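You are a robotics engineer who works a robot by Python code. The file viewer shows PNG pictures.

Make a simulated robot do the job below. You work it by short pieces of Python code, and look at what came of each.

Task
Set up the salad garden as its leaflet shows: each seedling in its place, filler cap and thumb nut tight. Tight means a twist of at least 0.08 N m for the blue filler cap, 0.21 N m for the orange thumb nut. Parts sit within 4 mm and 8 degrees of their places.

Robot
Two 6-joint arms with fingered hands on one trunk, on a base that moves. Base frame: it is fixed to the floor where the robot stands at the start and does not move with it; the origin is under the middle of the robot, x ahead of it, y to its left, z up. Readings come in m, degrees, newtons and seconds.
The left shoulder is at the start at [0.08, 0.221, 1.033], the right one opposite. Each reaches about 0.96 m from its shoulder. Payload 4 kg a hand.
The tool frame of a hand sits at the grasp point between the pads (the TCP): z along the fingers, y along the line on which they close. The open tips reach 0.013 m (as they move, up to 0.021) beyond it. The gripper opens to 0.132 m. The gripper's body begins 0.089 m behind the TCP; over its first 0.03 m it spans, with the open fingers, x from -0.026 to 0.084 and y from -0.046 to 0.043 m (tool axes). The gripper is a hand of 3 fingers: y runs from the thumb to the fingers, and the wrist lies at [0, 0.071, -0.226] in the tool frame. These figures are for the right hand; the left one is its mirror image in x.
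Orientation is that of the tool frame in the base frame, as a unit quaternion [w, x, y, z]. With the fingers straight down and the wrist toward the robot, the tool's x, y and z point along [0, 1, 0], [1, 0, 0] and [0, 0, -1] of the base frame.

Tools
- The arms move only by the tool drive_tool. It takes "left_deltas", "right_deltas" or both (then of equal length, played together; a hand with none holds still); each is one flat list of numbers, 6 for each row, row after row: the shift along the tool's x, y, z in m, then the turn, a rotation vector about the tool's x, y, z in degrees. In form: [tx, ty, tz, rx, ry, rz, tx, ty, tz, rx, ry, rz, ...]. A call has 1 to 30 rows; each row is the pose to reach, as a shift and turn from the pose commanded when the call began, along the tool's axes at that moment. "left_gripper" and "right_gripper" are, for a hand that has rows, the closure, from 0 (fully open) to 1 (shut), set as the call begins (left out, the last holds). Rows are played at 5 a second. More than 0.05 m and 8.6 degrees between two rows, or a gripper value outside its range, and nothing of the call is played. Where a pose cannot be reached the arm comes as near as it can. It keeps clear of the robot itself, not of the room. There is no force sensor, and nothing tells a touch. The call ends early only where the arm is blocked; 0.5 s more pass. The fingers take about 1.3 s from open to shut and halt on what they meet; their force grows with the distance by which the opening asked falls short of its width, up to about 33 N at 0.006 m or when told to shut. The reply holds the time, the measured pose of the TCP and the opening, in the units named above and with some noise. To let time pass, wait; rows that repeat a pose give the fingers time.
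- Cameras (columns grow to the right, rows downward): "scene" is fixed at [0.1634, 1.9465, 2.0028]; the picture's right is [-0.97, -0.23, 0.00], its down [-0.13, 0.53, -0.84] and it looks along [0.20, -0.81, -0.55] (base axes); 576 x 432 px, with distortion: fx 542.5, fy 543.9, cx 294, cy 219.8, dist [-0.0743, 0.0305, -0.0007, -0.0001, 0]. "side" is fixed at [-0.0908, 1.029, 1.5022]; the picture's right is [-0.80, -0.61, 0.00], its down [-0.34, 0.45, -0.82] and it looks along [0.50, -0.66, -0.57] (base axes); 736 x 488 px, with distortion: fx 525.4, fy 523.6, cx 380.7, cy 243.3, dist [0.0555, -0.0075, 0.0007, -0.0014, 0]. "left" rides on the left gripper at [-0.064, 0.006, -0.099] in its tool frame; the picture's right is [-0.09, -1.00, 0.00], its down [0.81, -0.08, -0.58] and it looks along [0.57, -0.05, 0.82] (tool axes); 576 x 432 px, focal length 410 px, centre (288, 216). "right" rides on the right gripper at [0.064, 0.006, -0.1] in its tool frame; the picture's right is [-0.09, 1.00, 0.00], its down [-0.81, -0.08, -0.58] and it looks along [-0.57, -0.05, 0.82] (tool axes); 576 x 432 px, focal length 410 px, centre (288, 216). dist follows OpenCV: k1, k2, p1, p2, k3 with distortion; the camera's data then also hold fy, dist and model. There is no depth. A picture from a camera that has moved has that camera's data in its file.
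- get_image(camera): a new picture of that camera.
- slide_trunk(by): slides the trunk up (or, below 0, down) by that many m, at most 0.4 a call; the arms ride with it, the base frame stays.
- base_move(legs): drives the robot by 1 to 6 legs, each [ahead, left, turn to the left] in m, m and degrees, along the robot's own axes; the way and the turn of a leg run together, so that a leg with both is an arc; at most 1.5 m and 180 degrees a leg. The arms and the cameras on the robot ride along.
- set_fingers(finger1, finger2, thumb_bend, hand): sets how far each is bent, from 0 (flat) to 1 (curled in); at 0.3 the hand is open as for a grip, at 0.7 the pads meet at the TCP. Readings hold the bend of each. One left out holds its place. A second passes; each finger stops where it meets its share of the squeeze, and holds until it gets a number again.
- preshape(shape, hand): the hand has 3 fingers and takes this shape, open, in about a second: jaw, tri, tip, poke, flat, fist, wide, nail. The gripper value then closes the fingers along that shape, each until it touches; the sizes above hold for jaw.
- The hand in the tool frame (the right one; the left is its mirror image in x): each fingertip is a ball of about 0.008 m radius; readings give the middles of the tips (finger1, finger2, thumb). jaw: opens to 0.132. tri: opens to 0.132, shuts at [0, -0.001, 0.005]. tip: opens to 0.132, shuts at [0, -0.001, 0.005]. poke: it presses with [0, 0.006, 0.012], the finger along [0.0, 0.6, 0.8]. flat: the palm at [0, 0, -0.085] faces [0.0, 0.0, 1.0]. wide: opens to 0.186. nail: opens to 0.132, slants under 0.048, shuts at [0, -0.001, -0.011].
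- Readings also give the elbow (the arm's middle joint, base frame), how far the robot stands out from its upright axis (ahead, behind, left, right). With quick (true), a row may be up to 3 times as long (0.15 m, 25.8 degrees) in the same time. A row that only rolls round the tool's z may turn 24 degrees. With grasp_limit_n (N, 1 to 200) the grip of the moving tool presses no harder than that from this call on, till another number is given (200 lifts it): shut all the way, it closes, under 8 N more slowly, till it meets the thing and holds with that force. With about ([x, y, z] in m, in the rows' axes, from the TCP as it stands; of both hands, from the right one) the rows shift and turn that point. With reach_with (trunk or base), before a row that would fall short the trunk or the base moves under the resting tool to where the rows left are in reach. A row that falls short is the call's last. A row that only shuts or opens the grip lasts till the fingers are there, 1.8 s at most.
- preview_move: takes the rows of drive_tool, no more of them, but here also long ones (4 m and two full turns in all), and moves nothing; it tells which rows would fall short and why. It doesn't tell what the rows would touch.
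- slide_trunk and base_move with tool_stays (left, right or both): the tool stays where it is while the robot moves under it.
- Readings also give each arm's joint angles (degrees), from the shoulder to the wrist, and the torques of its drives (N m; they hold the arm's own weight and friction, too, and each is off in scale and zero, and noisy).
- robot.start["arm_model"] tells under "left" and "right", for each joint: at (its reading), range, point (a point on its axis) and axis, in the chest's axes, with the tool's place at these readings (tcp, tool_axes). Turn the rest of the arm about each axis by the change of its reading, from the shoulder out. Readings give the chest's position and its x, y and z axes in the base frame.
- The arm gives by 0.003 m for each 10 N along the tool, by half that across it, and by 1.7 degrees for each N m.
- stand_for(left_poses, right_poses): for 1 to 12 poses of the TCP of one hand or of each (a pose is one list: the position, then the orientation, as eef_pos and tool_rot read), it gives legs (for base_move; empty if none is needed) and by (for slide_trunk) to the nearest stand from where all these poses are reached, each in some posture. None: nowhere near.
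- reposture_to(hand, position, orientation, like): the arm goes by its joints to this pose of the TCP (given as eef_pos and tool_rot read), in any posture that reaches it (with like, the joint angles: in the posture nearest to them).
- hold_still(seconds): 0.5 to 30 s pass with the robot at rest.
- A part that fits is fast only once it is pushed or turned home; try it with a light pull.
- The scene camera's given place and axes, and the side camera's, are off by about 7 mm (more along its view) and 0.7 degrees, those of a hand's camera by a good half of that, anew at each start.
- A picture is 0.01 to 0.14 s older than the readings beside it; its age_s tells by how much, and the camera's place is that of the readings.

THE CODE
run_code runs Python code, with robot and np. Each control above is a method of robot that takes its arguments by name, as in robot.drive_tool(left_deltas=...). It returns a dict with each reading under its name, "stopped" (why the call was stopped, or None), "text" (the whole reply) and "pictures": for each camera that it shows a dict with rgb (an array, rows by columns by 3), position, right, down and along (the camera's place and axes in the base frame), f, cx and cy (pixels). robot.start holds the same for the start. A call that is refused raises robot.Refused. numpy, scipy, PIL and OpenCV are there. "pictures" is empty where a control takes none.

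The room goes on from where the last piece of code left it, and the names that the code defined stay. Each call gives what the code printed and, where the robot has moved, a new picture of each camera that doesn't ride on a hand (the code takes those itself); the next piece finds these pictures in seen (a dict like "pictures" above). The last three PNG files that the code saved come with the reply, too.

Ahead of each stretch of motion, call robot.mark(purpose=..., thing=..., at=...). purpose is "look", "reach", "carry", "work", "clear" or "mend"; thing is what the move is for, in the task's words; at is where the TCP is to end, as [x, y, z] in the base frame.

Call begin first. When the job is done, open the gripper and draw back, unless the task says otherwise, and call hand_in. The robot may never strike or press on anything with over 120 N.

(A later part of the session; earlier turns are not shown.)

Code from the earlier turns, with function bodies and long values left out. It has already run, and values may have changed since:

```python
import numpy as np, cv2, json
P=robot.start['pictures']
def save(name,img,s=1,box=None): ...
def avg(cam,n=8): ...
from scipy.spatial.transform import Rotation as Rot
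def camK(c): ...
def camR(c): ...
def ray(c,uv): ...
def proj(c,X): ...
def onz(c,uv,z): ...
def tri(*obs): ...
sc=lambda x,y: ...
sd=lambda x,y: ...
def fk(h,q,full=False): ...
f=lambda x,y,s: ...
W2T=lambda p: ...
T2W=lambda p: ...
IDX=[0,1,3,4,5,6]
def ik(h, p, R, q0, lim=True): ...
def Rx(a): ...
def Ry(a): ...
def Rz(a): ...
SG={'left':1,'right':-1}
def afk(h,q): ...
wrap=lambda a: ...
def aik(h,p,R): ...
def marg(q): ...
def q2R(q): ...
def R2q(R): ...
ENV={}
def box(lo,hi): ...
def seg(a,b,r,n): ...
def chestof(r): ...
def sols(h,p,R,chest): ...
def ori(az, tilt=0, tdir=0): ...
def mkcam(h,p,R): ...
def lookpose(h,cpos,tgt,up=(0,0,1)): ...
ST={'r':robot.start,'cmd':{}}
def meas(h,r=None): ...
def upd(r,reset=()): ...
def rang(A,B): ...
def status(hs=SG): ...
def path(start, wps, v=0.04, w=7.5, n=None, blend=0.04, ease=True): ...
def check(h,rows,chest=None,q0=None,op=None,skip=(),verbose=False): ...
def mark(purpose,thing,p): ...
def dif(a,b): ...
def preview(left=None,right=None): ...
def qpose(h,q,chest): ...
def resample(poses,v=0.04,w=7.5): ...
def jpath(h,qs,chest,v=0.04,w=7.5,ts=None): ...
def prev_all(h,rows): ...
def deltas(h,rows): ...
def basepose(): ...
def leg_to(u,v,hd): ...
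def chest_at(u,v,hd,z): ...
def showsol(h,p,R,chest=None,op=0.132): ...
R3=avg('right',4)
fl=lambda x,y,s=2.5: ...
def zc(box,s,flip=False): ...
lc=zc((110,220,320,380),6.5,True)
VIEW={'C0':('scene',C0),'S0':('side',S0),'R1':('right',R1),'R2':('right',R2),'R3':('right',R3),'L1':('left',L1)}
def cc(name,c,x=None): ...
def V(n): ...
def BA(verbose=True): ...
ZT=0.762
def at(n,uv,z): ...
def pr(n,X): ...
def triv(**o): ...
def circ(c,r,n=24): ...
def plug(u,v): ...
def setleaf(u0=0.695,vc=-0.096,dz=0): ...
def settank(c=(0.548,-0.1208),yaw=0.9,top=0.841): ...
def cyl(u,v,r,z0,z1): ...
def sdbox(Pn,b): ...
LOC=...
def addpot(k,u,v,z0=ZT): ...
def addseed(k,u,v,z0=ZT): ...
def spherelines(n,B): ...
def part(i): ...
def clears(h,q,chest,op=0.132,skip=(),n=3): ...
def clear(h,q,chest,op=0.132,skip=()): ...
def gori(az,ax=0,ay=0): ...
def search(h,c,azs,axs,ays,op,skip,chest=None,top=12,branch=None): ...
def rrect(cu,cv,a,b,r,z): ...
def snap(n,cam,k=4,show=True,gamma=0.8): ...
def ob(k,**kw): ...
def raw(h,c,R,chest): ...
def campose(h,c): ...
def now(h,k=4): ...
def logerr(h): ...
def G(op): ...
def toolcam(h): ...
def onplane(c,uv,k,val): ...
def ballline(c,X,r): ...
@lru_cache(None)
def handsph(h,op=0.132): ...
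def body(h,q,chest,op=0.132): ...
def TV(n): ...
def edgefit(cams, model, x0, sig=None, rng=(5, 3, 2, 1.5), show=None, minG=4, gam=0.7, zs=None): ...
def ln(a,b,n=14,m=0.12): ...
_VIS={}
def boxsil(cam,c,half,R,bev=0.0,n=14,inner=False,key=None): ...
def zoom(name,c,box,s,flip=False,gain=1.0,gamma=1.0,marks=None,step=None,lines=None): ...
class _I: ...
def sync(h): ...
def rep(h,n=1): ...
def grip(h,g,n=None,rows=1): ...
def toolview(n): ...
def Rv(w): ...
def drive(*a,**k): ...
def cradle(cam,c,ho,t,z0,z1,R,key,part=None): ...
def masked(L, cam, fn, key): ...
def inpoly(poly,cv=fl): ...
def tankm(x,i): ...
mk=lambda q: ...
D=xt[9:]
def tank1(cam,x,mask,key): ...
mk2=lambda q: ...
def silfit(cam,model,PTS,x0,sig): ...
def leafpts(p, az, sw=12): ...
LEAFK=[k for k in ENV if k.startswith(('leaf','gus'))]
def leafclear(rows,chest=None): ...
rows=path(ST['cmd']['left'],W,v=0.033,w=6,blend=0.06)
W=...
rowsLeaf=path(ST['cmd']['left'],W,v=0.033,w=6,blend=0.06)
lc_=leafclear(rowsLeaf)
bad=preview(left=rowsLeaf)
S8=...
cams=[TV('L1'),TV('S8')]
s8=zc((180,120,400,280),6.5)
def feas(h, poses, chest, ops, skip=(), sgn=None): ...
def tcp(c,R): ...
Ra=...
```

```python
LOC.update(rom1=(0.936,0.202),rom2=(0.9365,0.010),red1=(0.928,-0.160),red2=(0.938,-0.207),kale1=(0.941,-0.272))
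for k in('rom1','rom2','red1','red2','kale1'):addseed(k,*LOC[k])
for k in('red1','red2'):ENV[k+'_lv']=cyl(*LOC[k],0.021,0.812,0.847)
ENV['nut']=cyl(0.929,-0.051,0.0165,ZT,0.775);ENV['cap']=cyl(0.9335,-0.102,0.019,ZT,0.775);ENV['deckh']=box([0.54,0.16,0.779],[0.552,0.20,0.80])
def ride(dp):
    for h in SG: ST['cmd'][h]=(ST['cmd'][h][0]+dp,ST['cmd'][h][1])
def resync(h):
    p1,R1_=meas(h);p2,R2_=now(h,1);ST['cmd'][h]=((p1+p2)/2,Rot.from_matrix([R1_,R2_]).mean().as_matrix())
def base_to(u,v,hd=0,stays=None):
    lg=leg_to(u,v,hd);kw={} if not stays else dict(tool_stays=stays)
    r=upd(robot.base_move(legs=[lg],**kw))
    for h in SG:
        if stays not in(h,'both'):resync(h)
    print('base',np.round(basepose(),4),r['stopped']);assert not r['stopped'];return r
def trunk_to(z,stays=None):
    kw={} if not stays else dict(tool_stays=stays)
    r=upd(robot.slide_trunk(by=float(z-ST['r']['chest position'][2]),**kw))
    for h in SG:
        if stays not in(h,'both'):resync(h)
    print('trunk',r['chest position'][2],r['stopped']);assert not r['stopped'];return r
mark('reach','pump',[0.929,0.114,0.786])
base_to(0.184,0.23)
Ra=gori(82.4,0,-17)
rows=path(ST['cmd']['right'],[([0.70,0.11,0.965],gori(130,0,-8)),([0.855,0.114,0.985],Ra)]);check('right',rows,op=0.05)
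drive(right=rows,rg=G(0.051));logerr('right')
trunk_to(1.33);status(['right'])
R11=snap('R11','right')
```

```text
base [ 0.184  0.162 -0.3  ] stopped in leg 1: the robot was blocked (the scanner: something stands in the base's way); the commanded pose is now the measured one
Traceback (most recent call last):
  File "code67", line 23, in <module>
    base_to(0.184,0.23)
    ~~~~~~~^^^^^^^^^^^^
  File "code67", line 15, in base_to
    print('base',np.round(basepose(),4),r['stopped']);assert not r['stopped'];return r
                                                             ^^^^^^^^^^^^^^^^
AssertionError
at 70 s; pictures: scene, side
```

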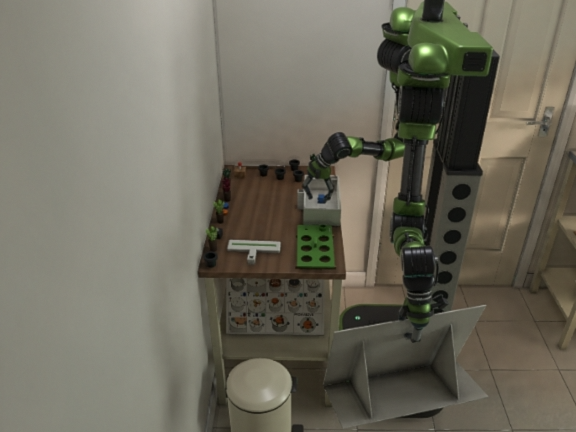

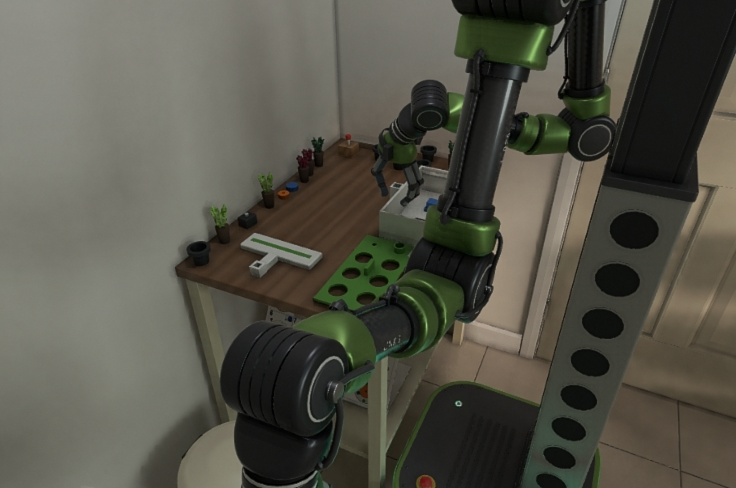

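```python
bu,bv,bh=basepose()
for tz in(1.27,1.29,1.31):
    for ay in(-15,-18,-21):
        Ra=gori(82.4,0,ay);print(tz,ay,feas('right',[(tcp([0.929,0.114,0.781],Ra),Ra)],chest_at(bu,bv,bh,tz),[0.05],('pump',)))
for tz in(1.36,1.40,1.44):
  for vb in (bv,0.05):
    Rb_=gori(89.6,0,-18);print(tz,vb,feas('right',[(tcp([0.518,-0.058,0.875],Rb_),Rb_),(tcp([0.518,-0.058,0.787],Rb_),Rb_)],chest_at(bu,vb,bh,tz),[0.04,0.048],('pump',)))
```

```text
1.27 -15 (np.float64(6.3), (0.001, 'rom1_lv', 'finger'), [[-22, 55, 26, -41, -92, -53]])
1.27 -18 (np.float64(14.4), (0.001, 'rom1_lv', 'finger'), [[-23, 51, 34, -43, -94, -53]])
1.27 -21 (np.float64(19.9), (0.001, 'rom1_lv', 'finger'), [[-23, 48, 40, -44, -94, -52]])
1.29 -15 None
1.29 -18 (np.float64(6.5), (0.001, 'rom1_lv', 'finger'), [[-23, 53, 26, -43, -89, -49]])
1.29 -21 (np.float64(13.9), (0.001, 'rom1_lv', 'finger'), [[-23, 49, 34, -44, -90, -49]])
1.31 -15 None
1.31 -18 None
1.31 -21 (np.float64(4.8), (0.001, 'rom1_lv', 'finger'), [[-23, 52, 25, -44, -86, -45]])
1.36 0.1619704468068783 (np.float64(9.1), (0.012, 'tankL', 'finger'), [[-22, -27, 138, -45, -106, -77], [-22, -29, 124, -44, -95, -66]])
1.36 0.05 (np.float64(-9.3), (0.012, 'tankL', 'finger'), [[-45, -16, 130, -49, -124, -63], [-45, -19, 117, -43, -113, -50]])
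1.4 0.1619704468068783 (np.float64(14.3), (0.012, 'tankL', 'finger'), [[-22, -29, 132, -44, -101, -71], [-22, -28, 117, -43, -90, -61]])
1.4 0.05 (np.float64(-4.4), (0.012, 'tankL', 'finger'), [[-45, -18, 125, -45, -119, -57], [-45, -19, 111, -41, -108, -45]])
1.44 0.1619704468068783 (np.float64(19.3), (0.012, 'tankL', 'finger'), [[-22, -29, 125, -44, -96, -66], [-22, -27, 110, -43, -85, -57]])
1.44 0.05 (np.float64(0.6), (0.012, 'tankL', 'finger'), [[-45, -19, 119, -43, -114, -51], [-45, -18, 103, -40, -103, -41]])
at 70 s; pictures: none, as the robot has not moved
```

```python
Ra=gori(82.4,0,-18)
rows=path(ST['cmd']['right'],[([0.72,0.09,0.985],gori(128,0,-9)),([0.885,0.11,1.015],Ra)]);check('right',rows,op=0.05)
mark('reach','pump',[0.929,0.114,0.786])
drive(right=rows,rg=G(0.051));logerr('right')
old=ST['cmd']['right'];z0=ST['r']['chest position'][2]
trunk_to(1.28);status(['right']);print(old[0],z0)
R11=snap('R11','right')
```

```text
right rows 13 clear (0.065, 'back', 'finger', 12) joint margin 6.2 max step 8.9 end q [ -24.   41.    0.   65.  -45. -109.  -66.]
right err read [-0.3 -1.4  0.7] cam [-1.9 -1.   1.4] fk [-1.9 -1.5  2.1]
trunk 1.2799 None
right p [0.8842 0.109  0.8634] err mm [ 0.6  0.2 -0.5] rot [-0. -0.  0.] open 0.0519 q [-23.8, 40.1, 0.0, 66.6, -45.4, -109.4, -66.8]
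t 76.1 stopped None chest [0.1856 0.1619 1.2799]
[0.885 0.11  1.015] 1.4325
at 76 s; pictures: scene, side, R11.png
```

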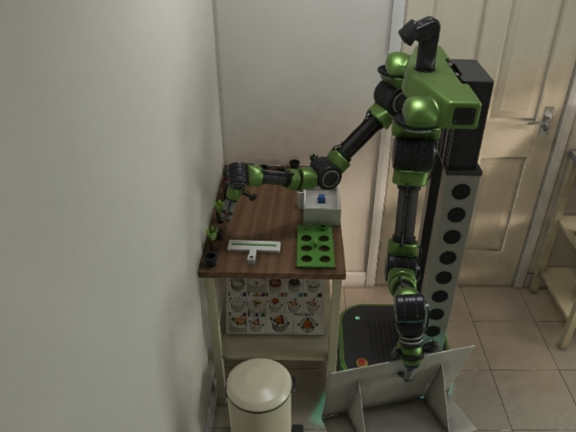

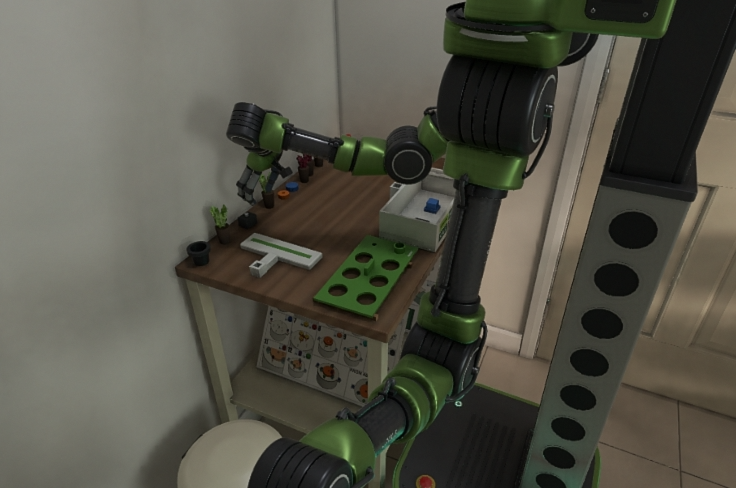

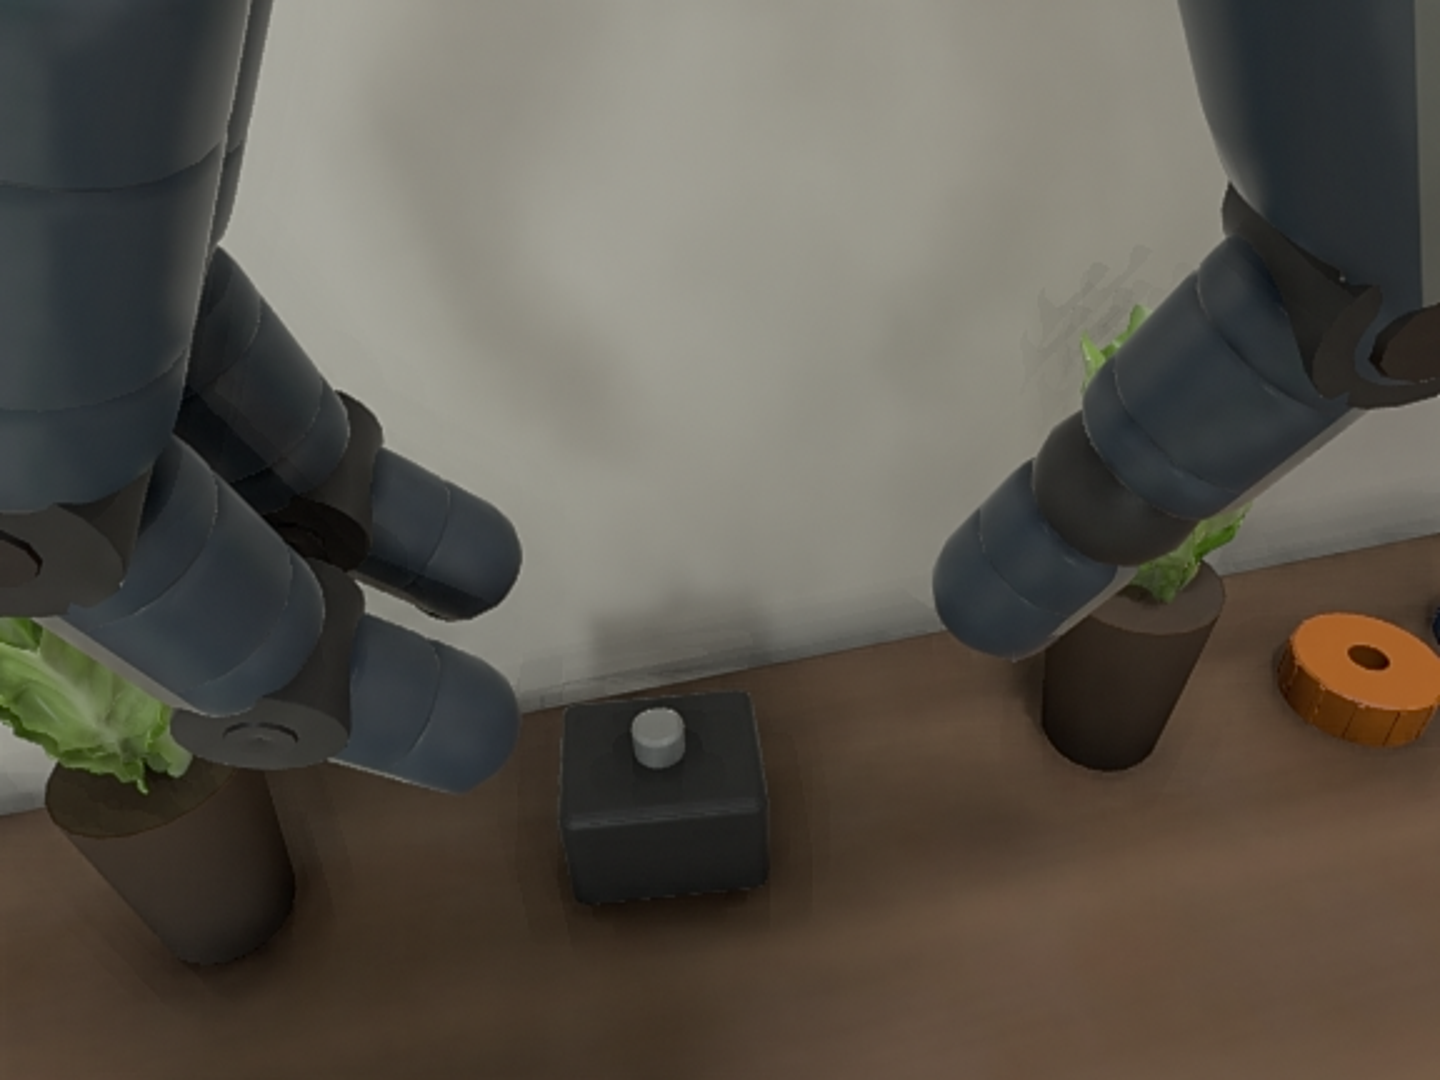

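```python
_VIS.clear();cams=[TV('R11'),TV('L1')]
xp=edgefit(cams,lambda x,i:boxsil(cams[i],np.array([x[0]+i*x[6],x[1]+i*x[7],ZT+x[8]*(1-i)+x[5]/2]),[x[3]/2,x[4]/2,x[5]/2],Rz(x[2]),0.002,key=('p',i)),[0.929,0.114,-7.6,0.031,0.0385,0.027,0,0,0],sig=[1,1,10,1,1,1,0.002,0.002,0.001],rng=(4,3,2,1.5),show='a.png',minG=3)
def frus(cam,c0,R,r0,r1,h,parts='stbT',n=14):
    # frustum from c0 (radius r0) up R[:,2] by h (radius r1): s sides, t far top arc, T near top arc, b near bottom arc, B far bottom arc
    o=R.T@(cam['position']-c0);ph=np.arctan2(o[1],o[0]);D=np.hypot(o[0],o[1]);al=np.arccos(np.clip((r0+(r1-r0)*o[2]/h)/D,-0.999,0.999));L=[]
    P_=lambda r,z,a:np.c_[r*np.cos(a),r*np.sin(a),np.full(np.size(a),z)]@R.T+c0
    if 's' in parts:
        for s in(1,-1):L.append(ln(P_(r0,0,ph+s*al)[0],P_(r1,h,ph+s*al)[0],n))
    near=ph+np.linspace(-al,al,2*n)*0.92;far=ph+np.pi+np.linspace(-1,1,2*n)*(np.pi-al)*0.95
    if 't' in parts:L.append(P_(r1,h,far))
    if 'T' in parts:L.append(P_(r1,h,near))
    if 'b' in parts:L.append(P_(r0,0,near))
    if 'B' in parts:L.append(P_(r0,0,far))
    return L
c=cams[0];I3=np.eye(3)
xs=edgefit([c],lambda x,i:frus(c,np.array([x[0],x[1],ZT+xp[8]]),I3,x[4],x[5],x[6],'sbT')+frus(c,np.array([x[2],x[3],ZT+xp[8]]),I3,x[4],x[5],x[6],'sbT')+frus(c,np.array([x[7],x[8],ZT+xp[8]]),I3,x[9],x[9],x[10],'stb'),[0.936,0.202,0.9365,0.010,0.012,0.0155,0.044,0.929,-0.051,0.0165,0.012],rng=(6,4,2,1.5),show='b.png',minG=2,zs=2.3)
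print('wall',[at('R11',fl(*p),ZT) for p in[(0,818),(525,714),(940,631),(1435,534)]])
```

```text
fit n 167 / 168 med px 0.17 p85 0.42 x [ 0.928   0.1142 -7.3969  0.0308  0.0386  0.0272  0.0012 -0.0005 -0.0002]
fit n 183 / 252 med px 0.29 p85 0.64 x [ 0.933   0.2025  0.9319  0.0127  0.0116  0.0161  0.0453  0.9278 -0.0499  0.0157  0.0122]
wall [array([0.9695, 0.2579, 0.762 ]), array([0.9715, 0.1415, 0.762 ]), array([0.9736, 0.0343, 0.762 ]), array([ 0.9757, -0.1155,  0.762 ])]
at 76 s; pictures: a.png, b.png
```

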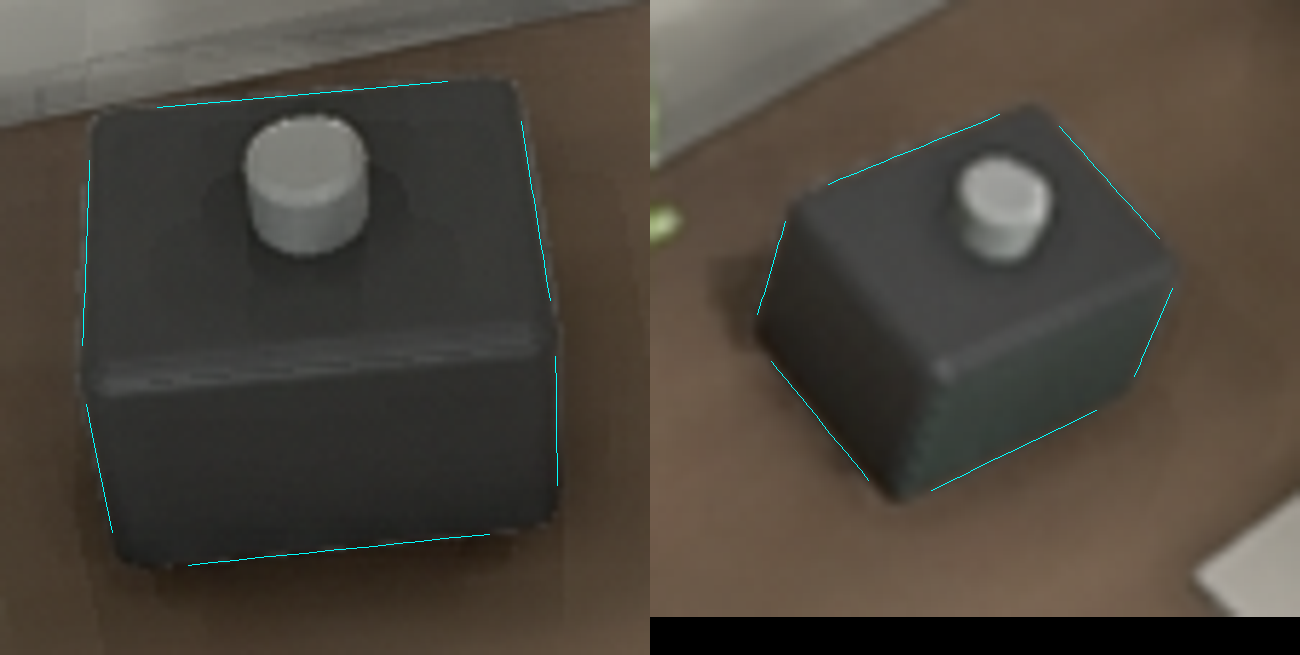

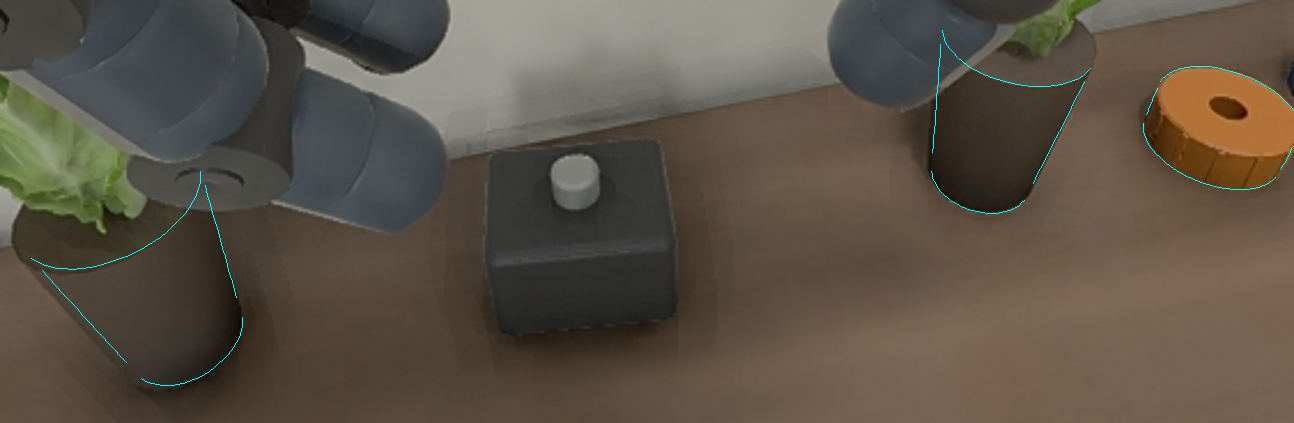

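```python
LOC.update(rom1=(0.934,0.2025),rom2=(0.933,0.012));[addseed(k,*LOC[k]) for k in('rom1','rom2')]
ENV['nut']=cyl(0.928,-0.050,0.016,ZT,0.7745);ENV['back']=(np.array([1.074,0,1]),np.array([0.1,2,2]),Rz(0.9))
sync('right')
Ra=gori(82.6,0,-18);pa=tcp([0.928,0.1142,0.781],Ra)
rows=path(ST['cmd']['right'],[(pa-0.045*Ra[:,2],Ra)],v=0.022)+path((pa-0.045*Ra[:,2],Ra),[(pa,Ra)],v=0.014)
rows=path(ST['cmd']['right'],[(pa-0.045*Ra[:,2],Ra),(pa,Ra)],v=0.014,blend=0.012)
check('right',rows,op=0.049,skip=('pump',))
drive(right=rows,rg=G(0.048));logerr('right')
R12=snap('R12','right',show=False);_VIS.clear();tv=toolview('R12')
p,R=campose('right',R12);c0=R.T@(np.array([0.928,0.1142,ZT+0.0136])-p);Rp0=R.T@Rz(-7.4);HP=[0.0154,0.0193,0.0136]
xh=edgefit([tv],lambda x,i:boxsil(tv,x[:3],HP,Rp0@Rv(x[3:6]),0.002,key='hp'),np.r_[c0,0,0,0],sig=[1,1,0.002,0.5,0.5,3],rng=(4,2,1.5,1.2),show='a.png',minG=3);print(c0)
```

```text
right rows 8 clear (0.002, 'rom1_lv', 'finger', 5) joint margin 6.8 max step 5.8 end q [-23.  52.   0.  31. -42. -92. -51.]
right err read [ 0.4 -0.1 -0.5] cam [ 1.7 -0.8 -1.9] fk [-1.7 -0.7 -0.1]
fit n 82 / 84 med px 0.24 p85 0.46 x [ 0.0022  0.0008  0.0092 -0.1894  2.1991 -0.6219]
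[0.0028 0.0006 0.0075]
at 78 s; pictures: scene, side, a.png
```

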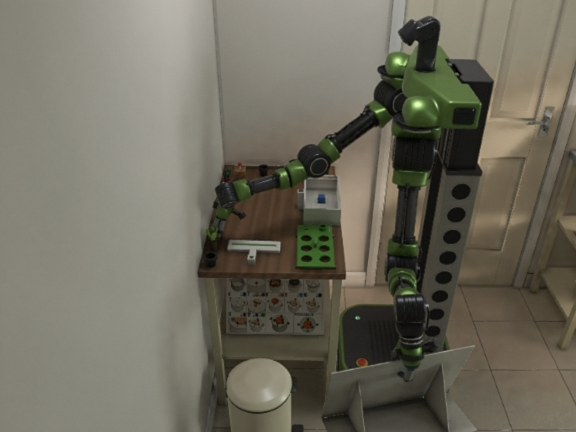

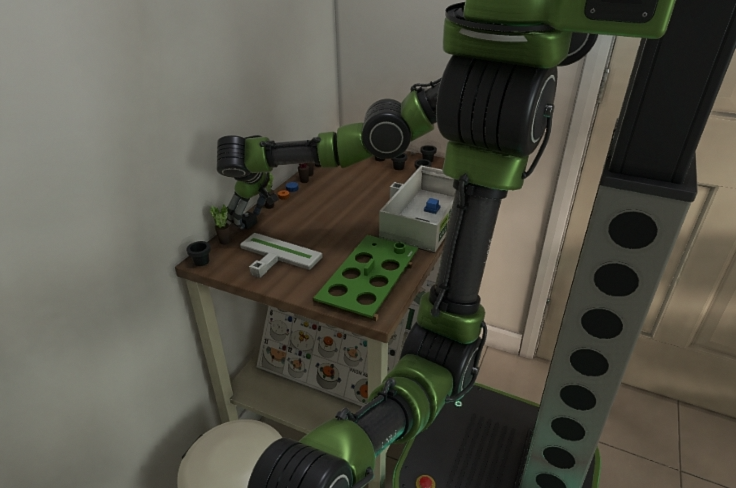

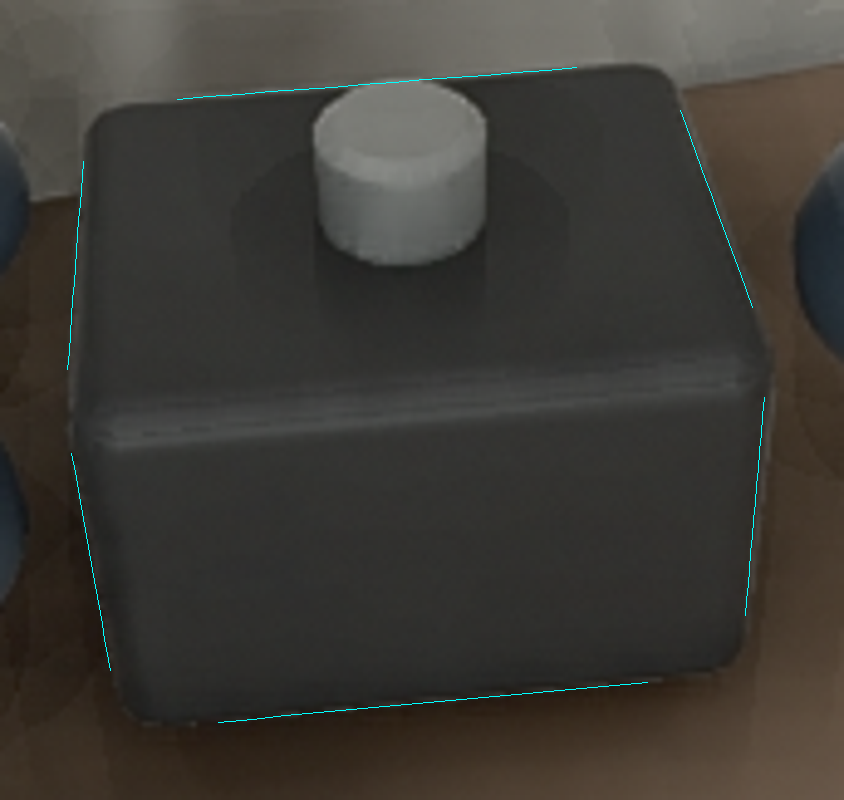

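```python
grip('right',1.0,15);del ENV['pump']
Rq=gori(89.6,0,-18);pq=tcp([0.518,-0.058,0.781+0.0055],Rq)
mark('carry','pump',pq)
rows=path(ST['cmd']['right'],[(pa-0.035*Ra[:,2],Ra),([0.84,0.09,0.835],gori(85,0,-18))],v=0.025,blend=0.02);check('right',rows,op=0.038)
drive(right=rows);print(ST['r']['right_opening'])
trunk_to(1.40)
rows=path(ST['cmd']['right'],[([0.55,-0.05,0.905],Rq),(pq+[0,0,0.075],Rq),(pq+[0,0,0.04],Rq)],v=0.035,blend=0.025);check('right',rows,op=0.038)
drive(right=rows);logerr('right')
R13=snap('R13','right')
```

```text
opening 0.0354 tips [[0.0118, 0.0266, 0.0048], [-0.0122, 0.0257, 0.0053], [-0.0002, -0.0271, 0.004]]
right rows 6 clear (0.003, 'rom1_lv', 'finger', 0) joint margin 5.9 max step 10.0 end q [ -24.   31.    0.   78.  -46. -109.  -70.]
0.0359
trunk 1.3986 None
right rows 13 clear (0.022, 'tankL', 'finger', 12) joint margin 2.7 max step 7.8 end q [-22. -29.   0. 124. -43. -95. -65.]
right err read [ 0.5 -1.7 -0.6] cam [ 1.9 -2.9 -1. ] fk [ 0.5 -1.9 -0.5]
at 87 s; pictures: scene, side, R13.png
```

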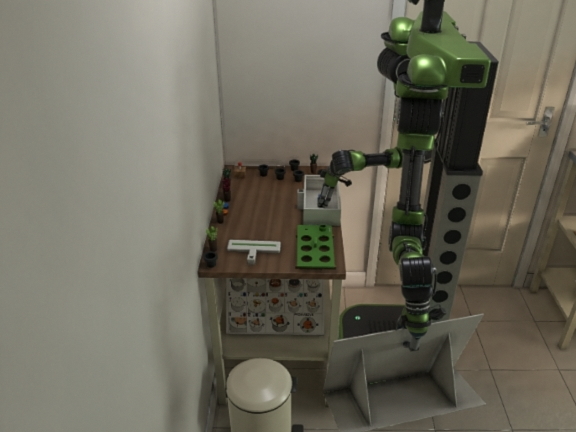

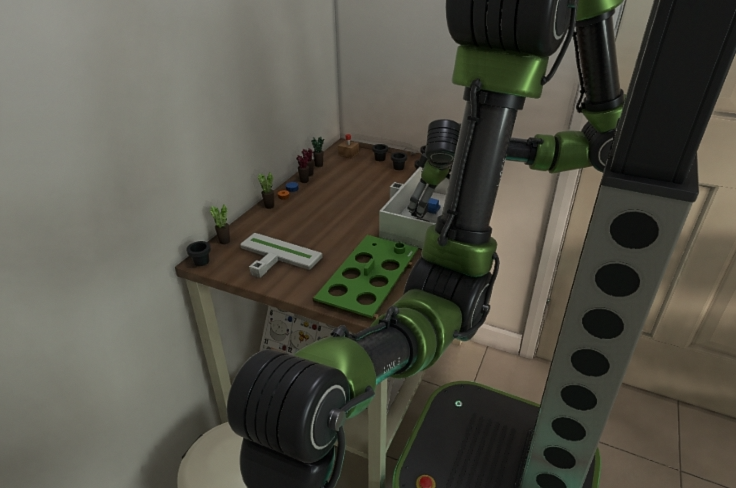

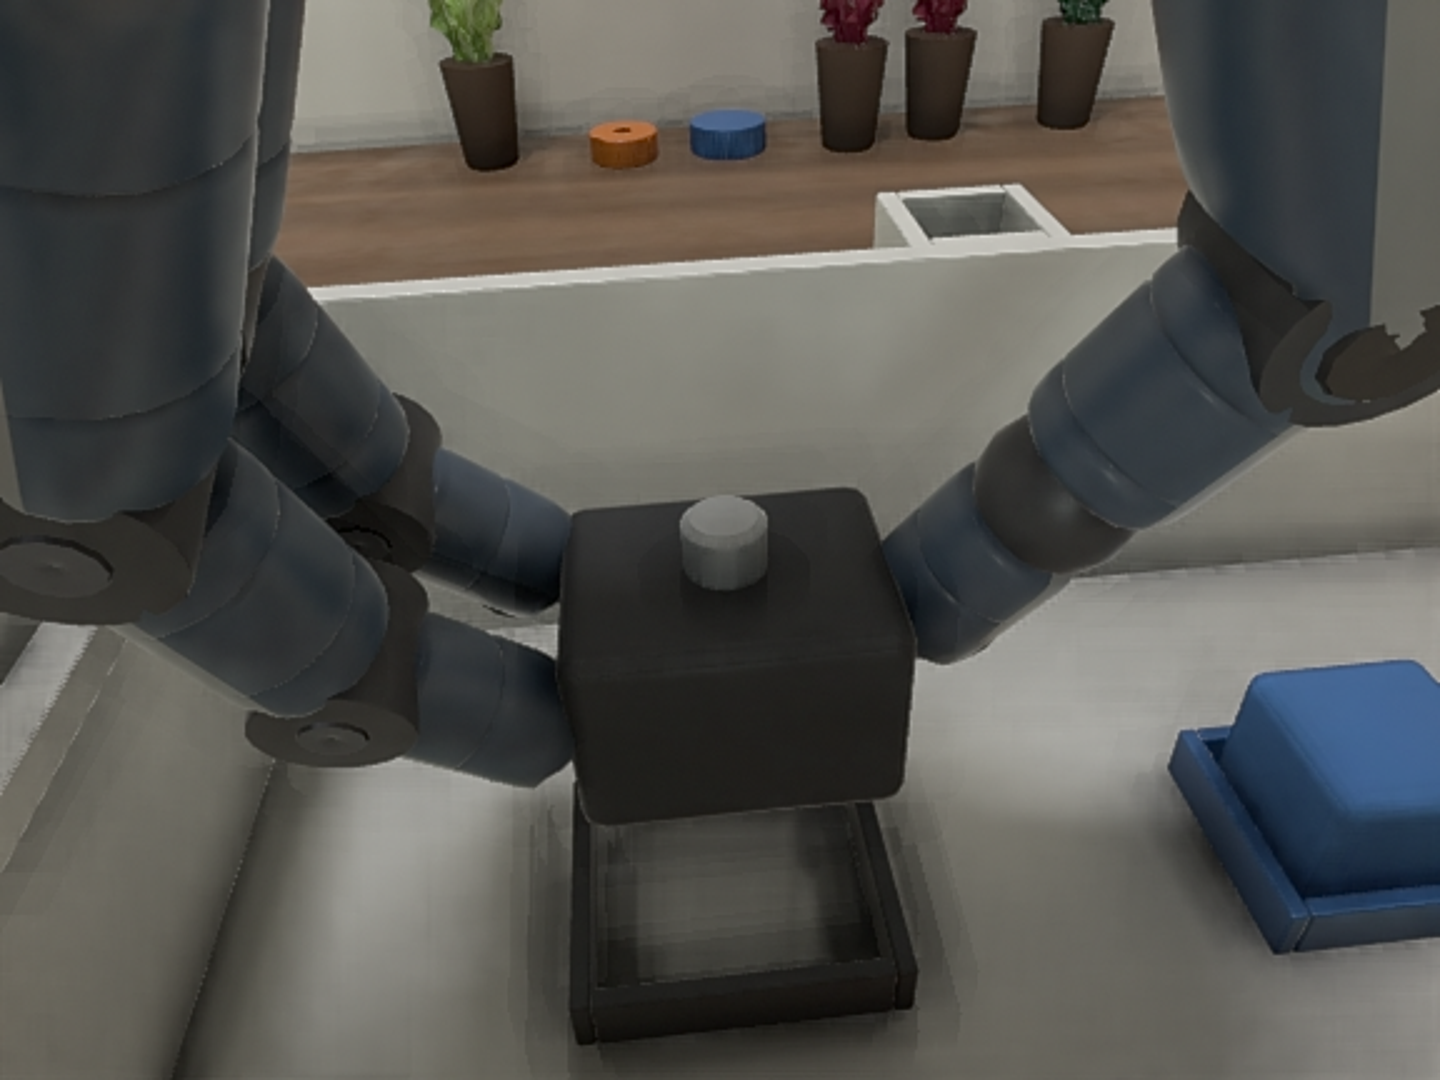

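```python
def pumpfit(n,x0,show=None):
    _VIS.clear();tv=toolview(n)
    mkp=lambda q:inpoly([(520,500),(580,500),(580,605),(520,605)])(q)|inpoly([(520,650),(580,650),(590,745),(520,745)])(q)|inpoly([(670,470),(780,470),(780,520),(670,520)])(q)
    def m(x,i):
        Rr=Rp0@Rv(x[3:6]);return masked(boxsil(tv,x[:3],HP,Rr,0.002,key='hp'),tv,mkp,'hpm')+frus(tv,x[:3]+Rr[:,2]*HP[2],Rr,x[6],x[6],x[7],'sb',6)
    x=edgefit([tv],m,x0,sig=[1,1,0.002,3,3,3,0.001,0.001],rng=(3,2,1.5,1.2),show=show,minG=2.5)
    p,R=campose('right',VIEW[n][1]);Rk=R@Rp0@Rv(x[3:6]);return x,p+R@x[:3]-Rk[:,2]*HP[2],Rk
xh,bot,Rk=pumpfit('R13',np.r_[xh,0.0045,0.006],'a.png');print('bottom',bot,'rot',np.degrees(Rot.from_matrix(Rk).as_rotvec()))
c=TV('R13');mm=lambda q:inpoly([(540,480),(930,480),(925,800),(560,840)])(q)|inpoly([(1215,640),(1440,640),(1440,895),(1290,905),(1215,760)])(q)
x13=edgefit([c],lambda x,i:tank1(c,x,mm,'13'),[0.517,-0.153,-0.4,0],rng=(8,5,3,2,1.5,1.2),show='b.png',minG=3)
blk=lambda x:np.array([x[0],x[1],D[3]+x[3]])+Rz(x[2])@[D[4],D[5],0]
print('black cradle',blk(x13))
```

```text
fit n 82 / 85 med px 0.25 p85 0.73 x [ 0.0021 -0.0001  0.0094 -0.9519  0.9395 -0.24    0.0049  0.006 ]
bottom [ 0.5192 -0.0611  0.8068] rot [-0.8209  0.7498 -0.3923]
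fit n 136 / 165 med px 0.21 p85 0.42 x [ 0.5182 -0.1548 -0.3692 -0.0011]
black cradle [ 0.5186 -0.0596  0.7764]
at 87 s; pictures: a.png, b.png
```

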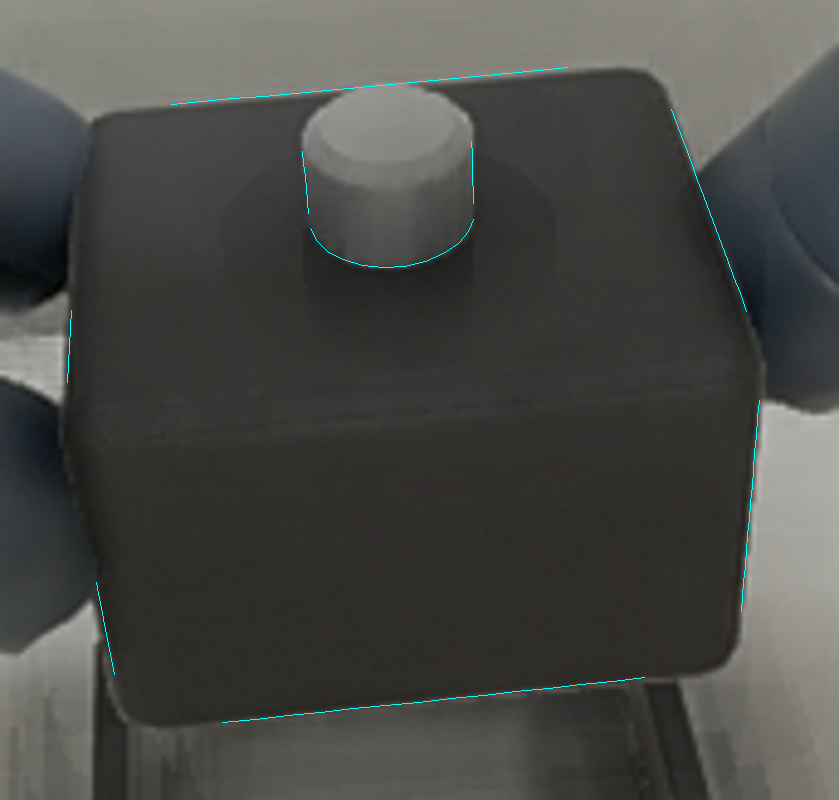

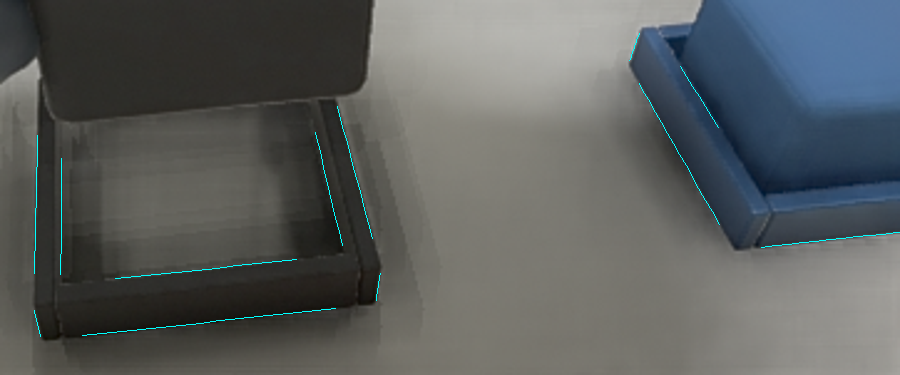

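```python
def shift(h,d,R=None,v=0.012,n=None,**kw):
    p,R0=ST['cmd'][h];rows=path((p,R0),[(p+np.array(d),R0 if R is None else R)],v=v,n=n);return drive(**{h:rows},**kw)
shift('right',blk(x13)+[0,0,0.003]-bot,v=0.009);logerr('right')
R14=snap('R14','right',show=False)
xh,bot,Rk=pumpfit('R14',xh);print('bottom',bot,'rot',np.degrees(Rot.from_matrix(Rk).as_rotvec()))
c=TV('R14');mm=lambda q:inpoly([(540,480),(930,480),(915,795),(570,835)])(q)|inpoly([(1280,440),(1440,440),(1440,795),(1280,805)])(q)
x14=edgefit([c],lambda x,i:tank1(c,x,mm,'14'),x13,rng=(6,4,3,2,1.5,1.2),show='b.png',minG=3);print('cradle',blk(x14),'diff mm',(bot-blk(x14))*1000)
```

```text
right err read [ 0.8 -1.2  0.1] cam [ 0.4 -1.7  0.1] fk [ 0.1 -1.1  1. ]
fit n 81 / 85 med px 0.2 p85 0.6 x [ 0.0027  0.0001  0.0084 -0.4372  3.4538 -0.4588  0.005   0.006 ]
bottom [ 0.5155 -0.0581  0.7812] rot [-0.3263  3.3734 -0.488 ]
fit n 91 / 147 med px 0.17 p85 0.42 x [ 0.5172 -0.1548 -0.3093 -0.0012]
cradle [ 0.5175 -0.0596  0.7763] diff mm [-2.0226  1.5712  4.9378]
at 88 s; pictures: scene, side, b.png
```

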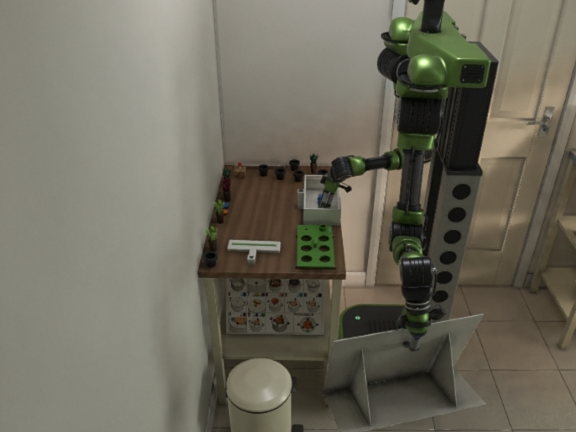

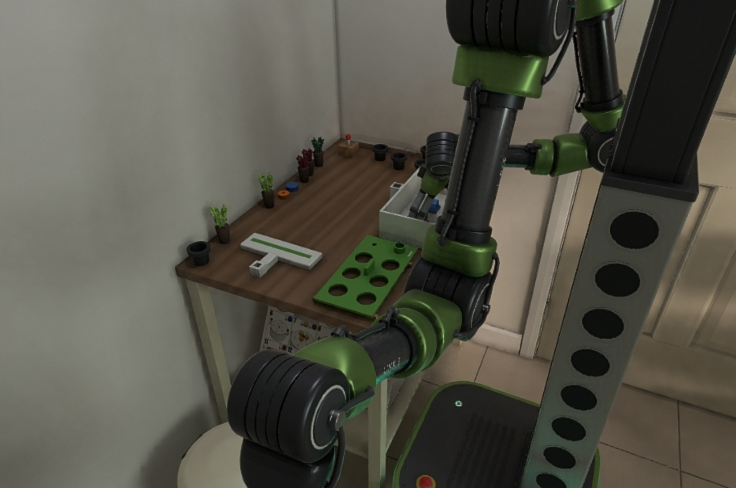

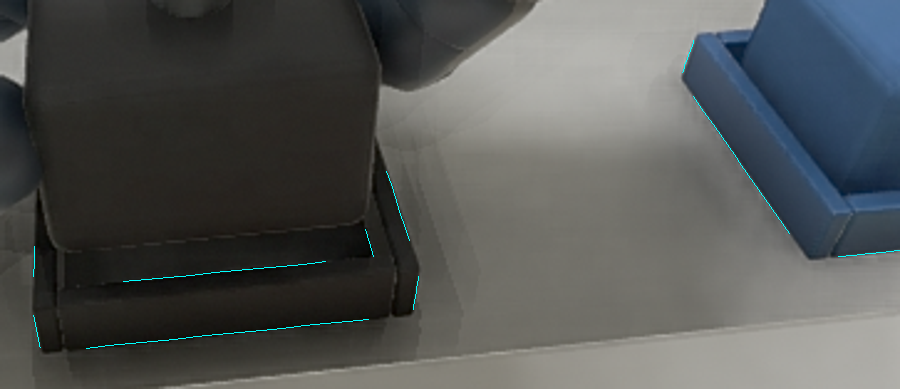

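```python
_VIS.clear();tvs=[toolview('R13'),toolview('R14')]
mkp=lambda q:inpoly([(520,500),(580,500),(580,605),(520,605)])(q)|inpoly([(520,650),(580,650),(590,745),(520,745)])(q)|inpoly([(670,470),(780,470),(780,520),(670,520)])(q)
def m(x,i):
    Rr=Rp0@Rv(x[3:6]);return masked(boxsil(tvs[i],x[:3],HP,Rr,0.002,key='hp'),tvs[i],mkp,'hpm')+frus(tvs[i],x[:3]+Rr[:,2]*HP[2],Rr,0.005,0.005,0.006,'sb',6)
xh=edgefit(tvs,m,[0.0021,0,0.0094,-0.5,0,-0.3],sig=[1,1,0.002,2,0.15,2],rng=(2,1.5,1.2),minG=2.5)
p,R=campose('right',R14);Rk=R@Rp0@Rv(xh[3:6]);bot=p+R@xh[:3]-Rk[:,2]*HP[2];print('diff mm',(bot-blk(x14))*1000)
save('a.png',dif(R13['rgb'],R14['rgb'])[::-1,::-1],4,(190,180,400,360))
```

```text
fit n 165 / 168 med px 0.31 p85 0.78 x [ 0.0021 -0.0001  0.0094 -1.0283  1.5918 -0.4415]
diff mm [-0.6968  1.1855  4.168 ]
at 88 s; pictures: a.png
```

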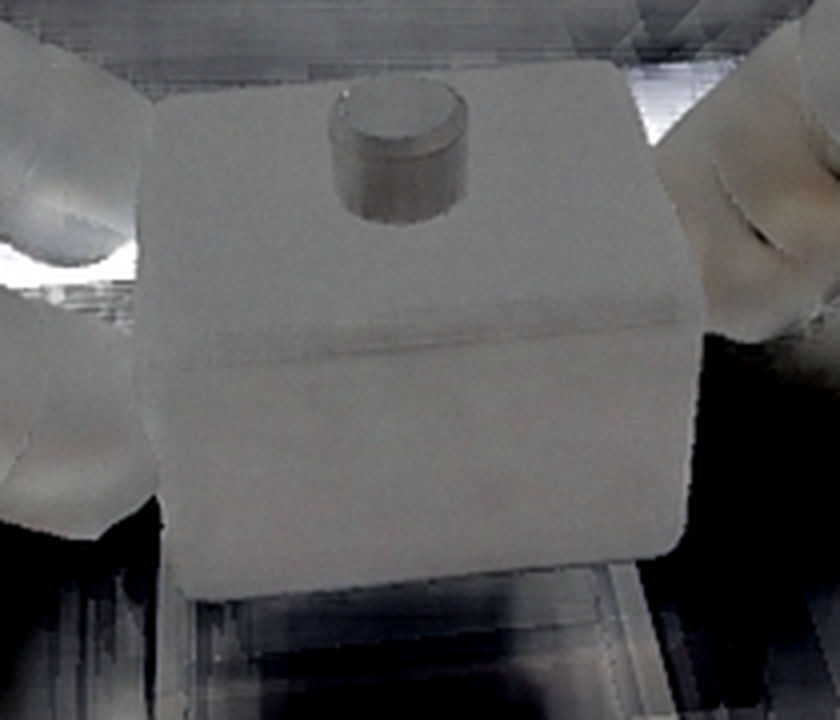

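```python
pc,Rc_=ST['cmd']['right'];p2=pc+[0.0005,-0.0011,0]
drive(right=[(p2,Rc_),(p2-[0,0,0.0015],Rc_),(p2-[0,0,0.0045],Rc_),(p2-[0,0,0.0075],Rc_)]);logerr('right');print(ST['r']['right_opening'])
R15=snap('R15','right',show=False);zoom('a.png',R15,(170,40,400,250),4,flip=True,gamma=0.5)
```

```text
right err read [ 1.4 -0.2  4. ] cam [ 0.4 -2.   4.3] fk [-0.6 -0.7  5.7]
0.0361
at 89 s; pictures: scene, side, a.png
```

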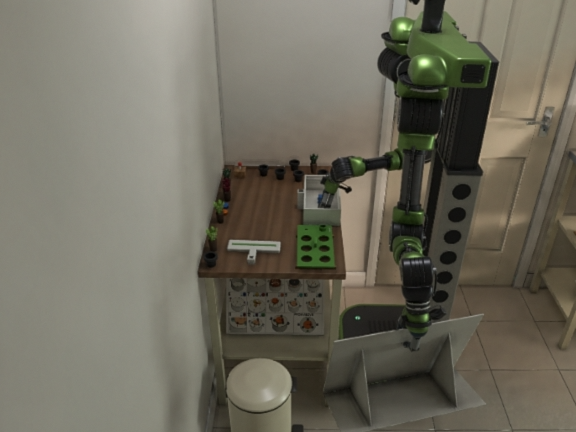

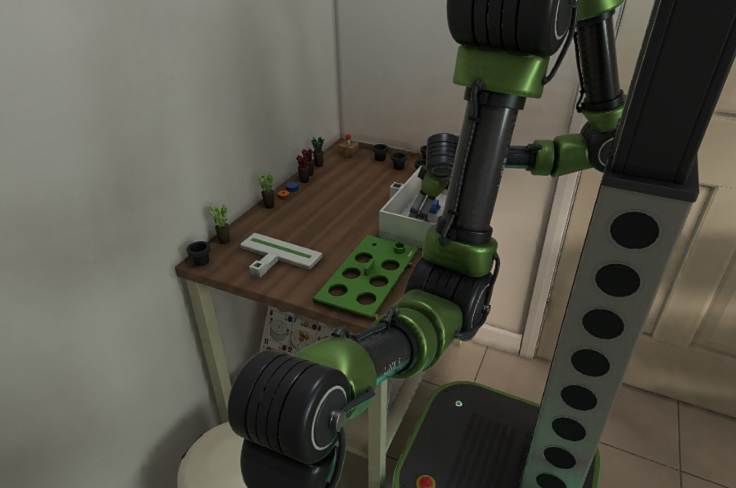

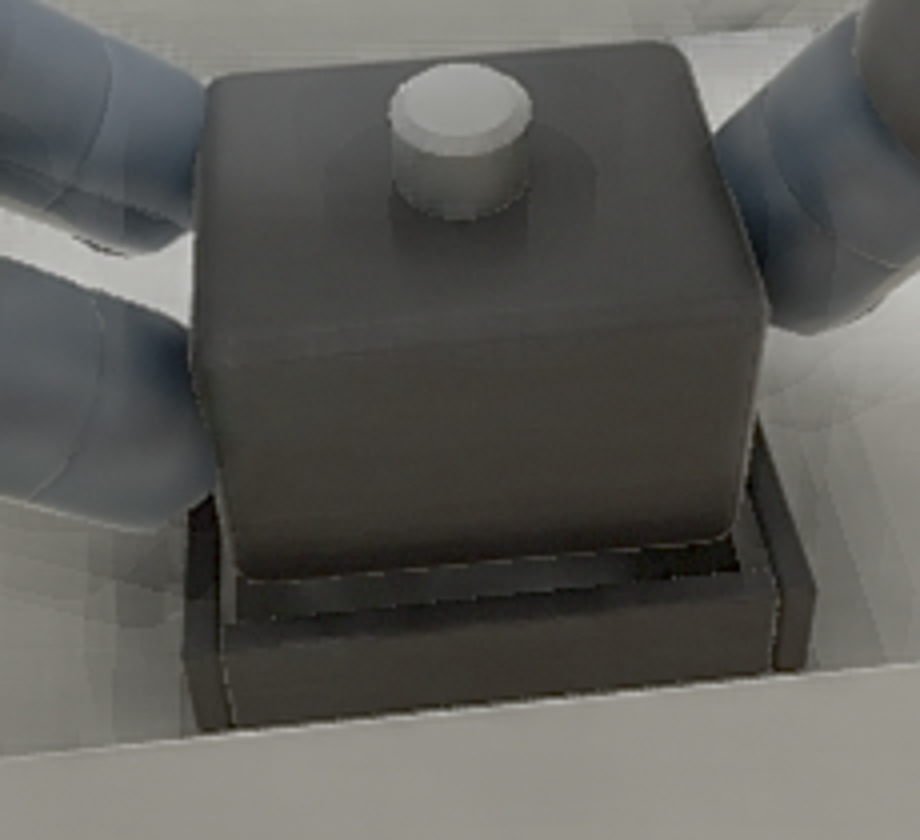

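```python
xh15,bot,Rk=pumpfit('R15',np.r_[xh,0.005,0.006]);print('bottom',bot,'rot',np.degrees(Rot.from_matrix(Rk).as_rotvec()))
c=TV('R15');mm=lambda q:inpoly([(540,480),(930,480),(915,795),(570,835)])(q)|inpoly([(1280,440),(1440,440),(1440,785),(1280,795)])(q)|inpoly([(400,925),(1440,850),(1440,1080),(400,1080)])(q)
x15=edgefit([c],lambda x,i:tank1(c,x,mm,'15'),x14,sig=[1,1,1,0.001],rng=(4,3,2,1.5,1.2),show='b.png',minG=3);print('cradle',blk(x15),'diff mm',(bot-blk(x15))*1000)
zz=zc((170,40,400,250),4,True)
for nm,p in(('pump near bottom L',(260,581)),('pump near bottom R',(715,541)),('wall inner L',(260,620)),('wall inner R',(715,576))):print(nm,onplane(c,zz(*p),2,blk(x15)[2]))
```

```text
fit n 71 / 85 med px 0.2 p85 0.47 x [ 0.0021  0.0003  0.0075  0.9492 -4.9611  0.5958  0.0048  0.006 ]
bottom [ 0.5185 -0.059   0.7791] rot [ 1.0218 -5.3689  0.5226]
fit n 81 / 142 med px 0.17 p85 0.37 x [ 0.5181 -0.1552 -0.3841 -0.0009]
cradle [ 0.5185 -0.06    0.7766] diff mm [-0.0158  1.0902  2.4523]
pump near bottom L [ 0.5052 -0.042   0.7766]
pump near bottom R [ 0.5046 -0.0772  0.7766]
wall inner L [ 0.5016 -0.042   0.7766]
wall inner R [ 0.5014 -0.0764  0.7766]
at 89 s; pictures: b.png
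```

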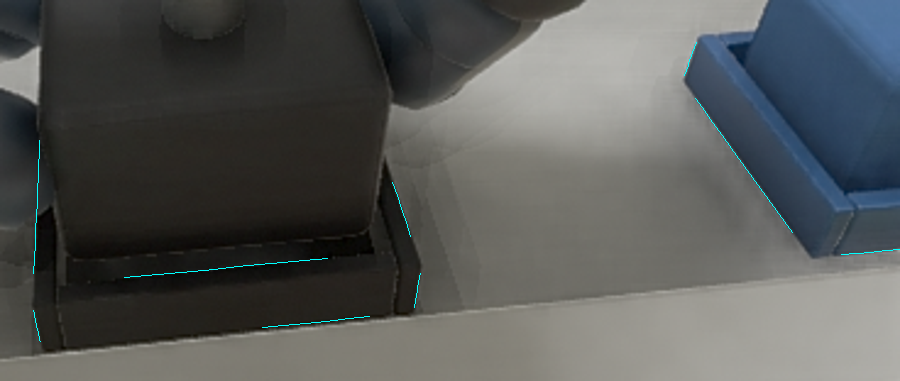

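```python
pc,Rc_=ST['cmd']['right'];mark('mend','pump',pc)
p2=pc+[-0.0017,-0.0005,0.003]
drive(right=[(pc+[-0.0004,0,0.003],Rc_),(p2,Rc_),(p2,Rc_),(p2-[0,0,0.003],Rc_)]);logerr('right');print(ST['r']['right_opening'])
R15=snap('R15','right',show=False);zoom('a.png',R15,(170,40,400,250),4,flip=True,gamma=0.5)
```

```text
right err read [ 0.9 -0.2  3.5] cam [ 1.6 -0.   4.1] fk [-0.4 -0.4  5.2]
0.0362
at 90 s; pictures: scene, side, a.png
```

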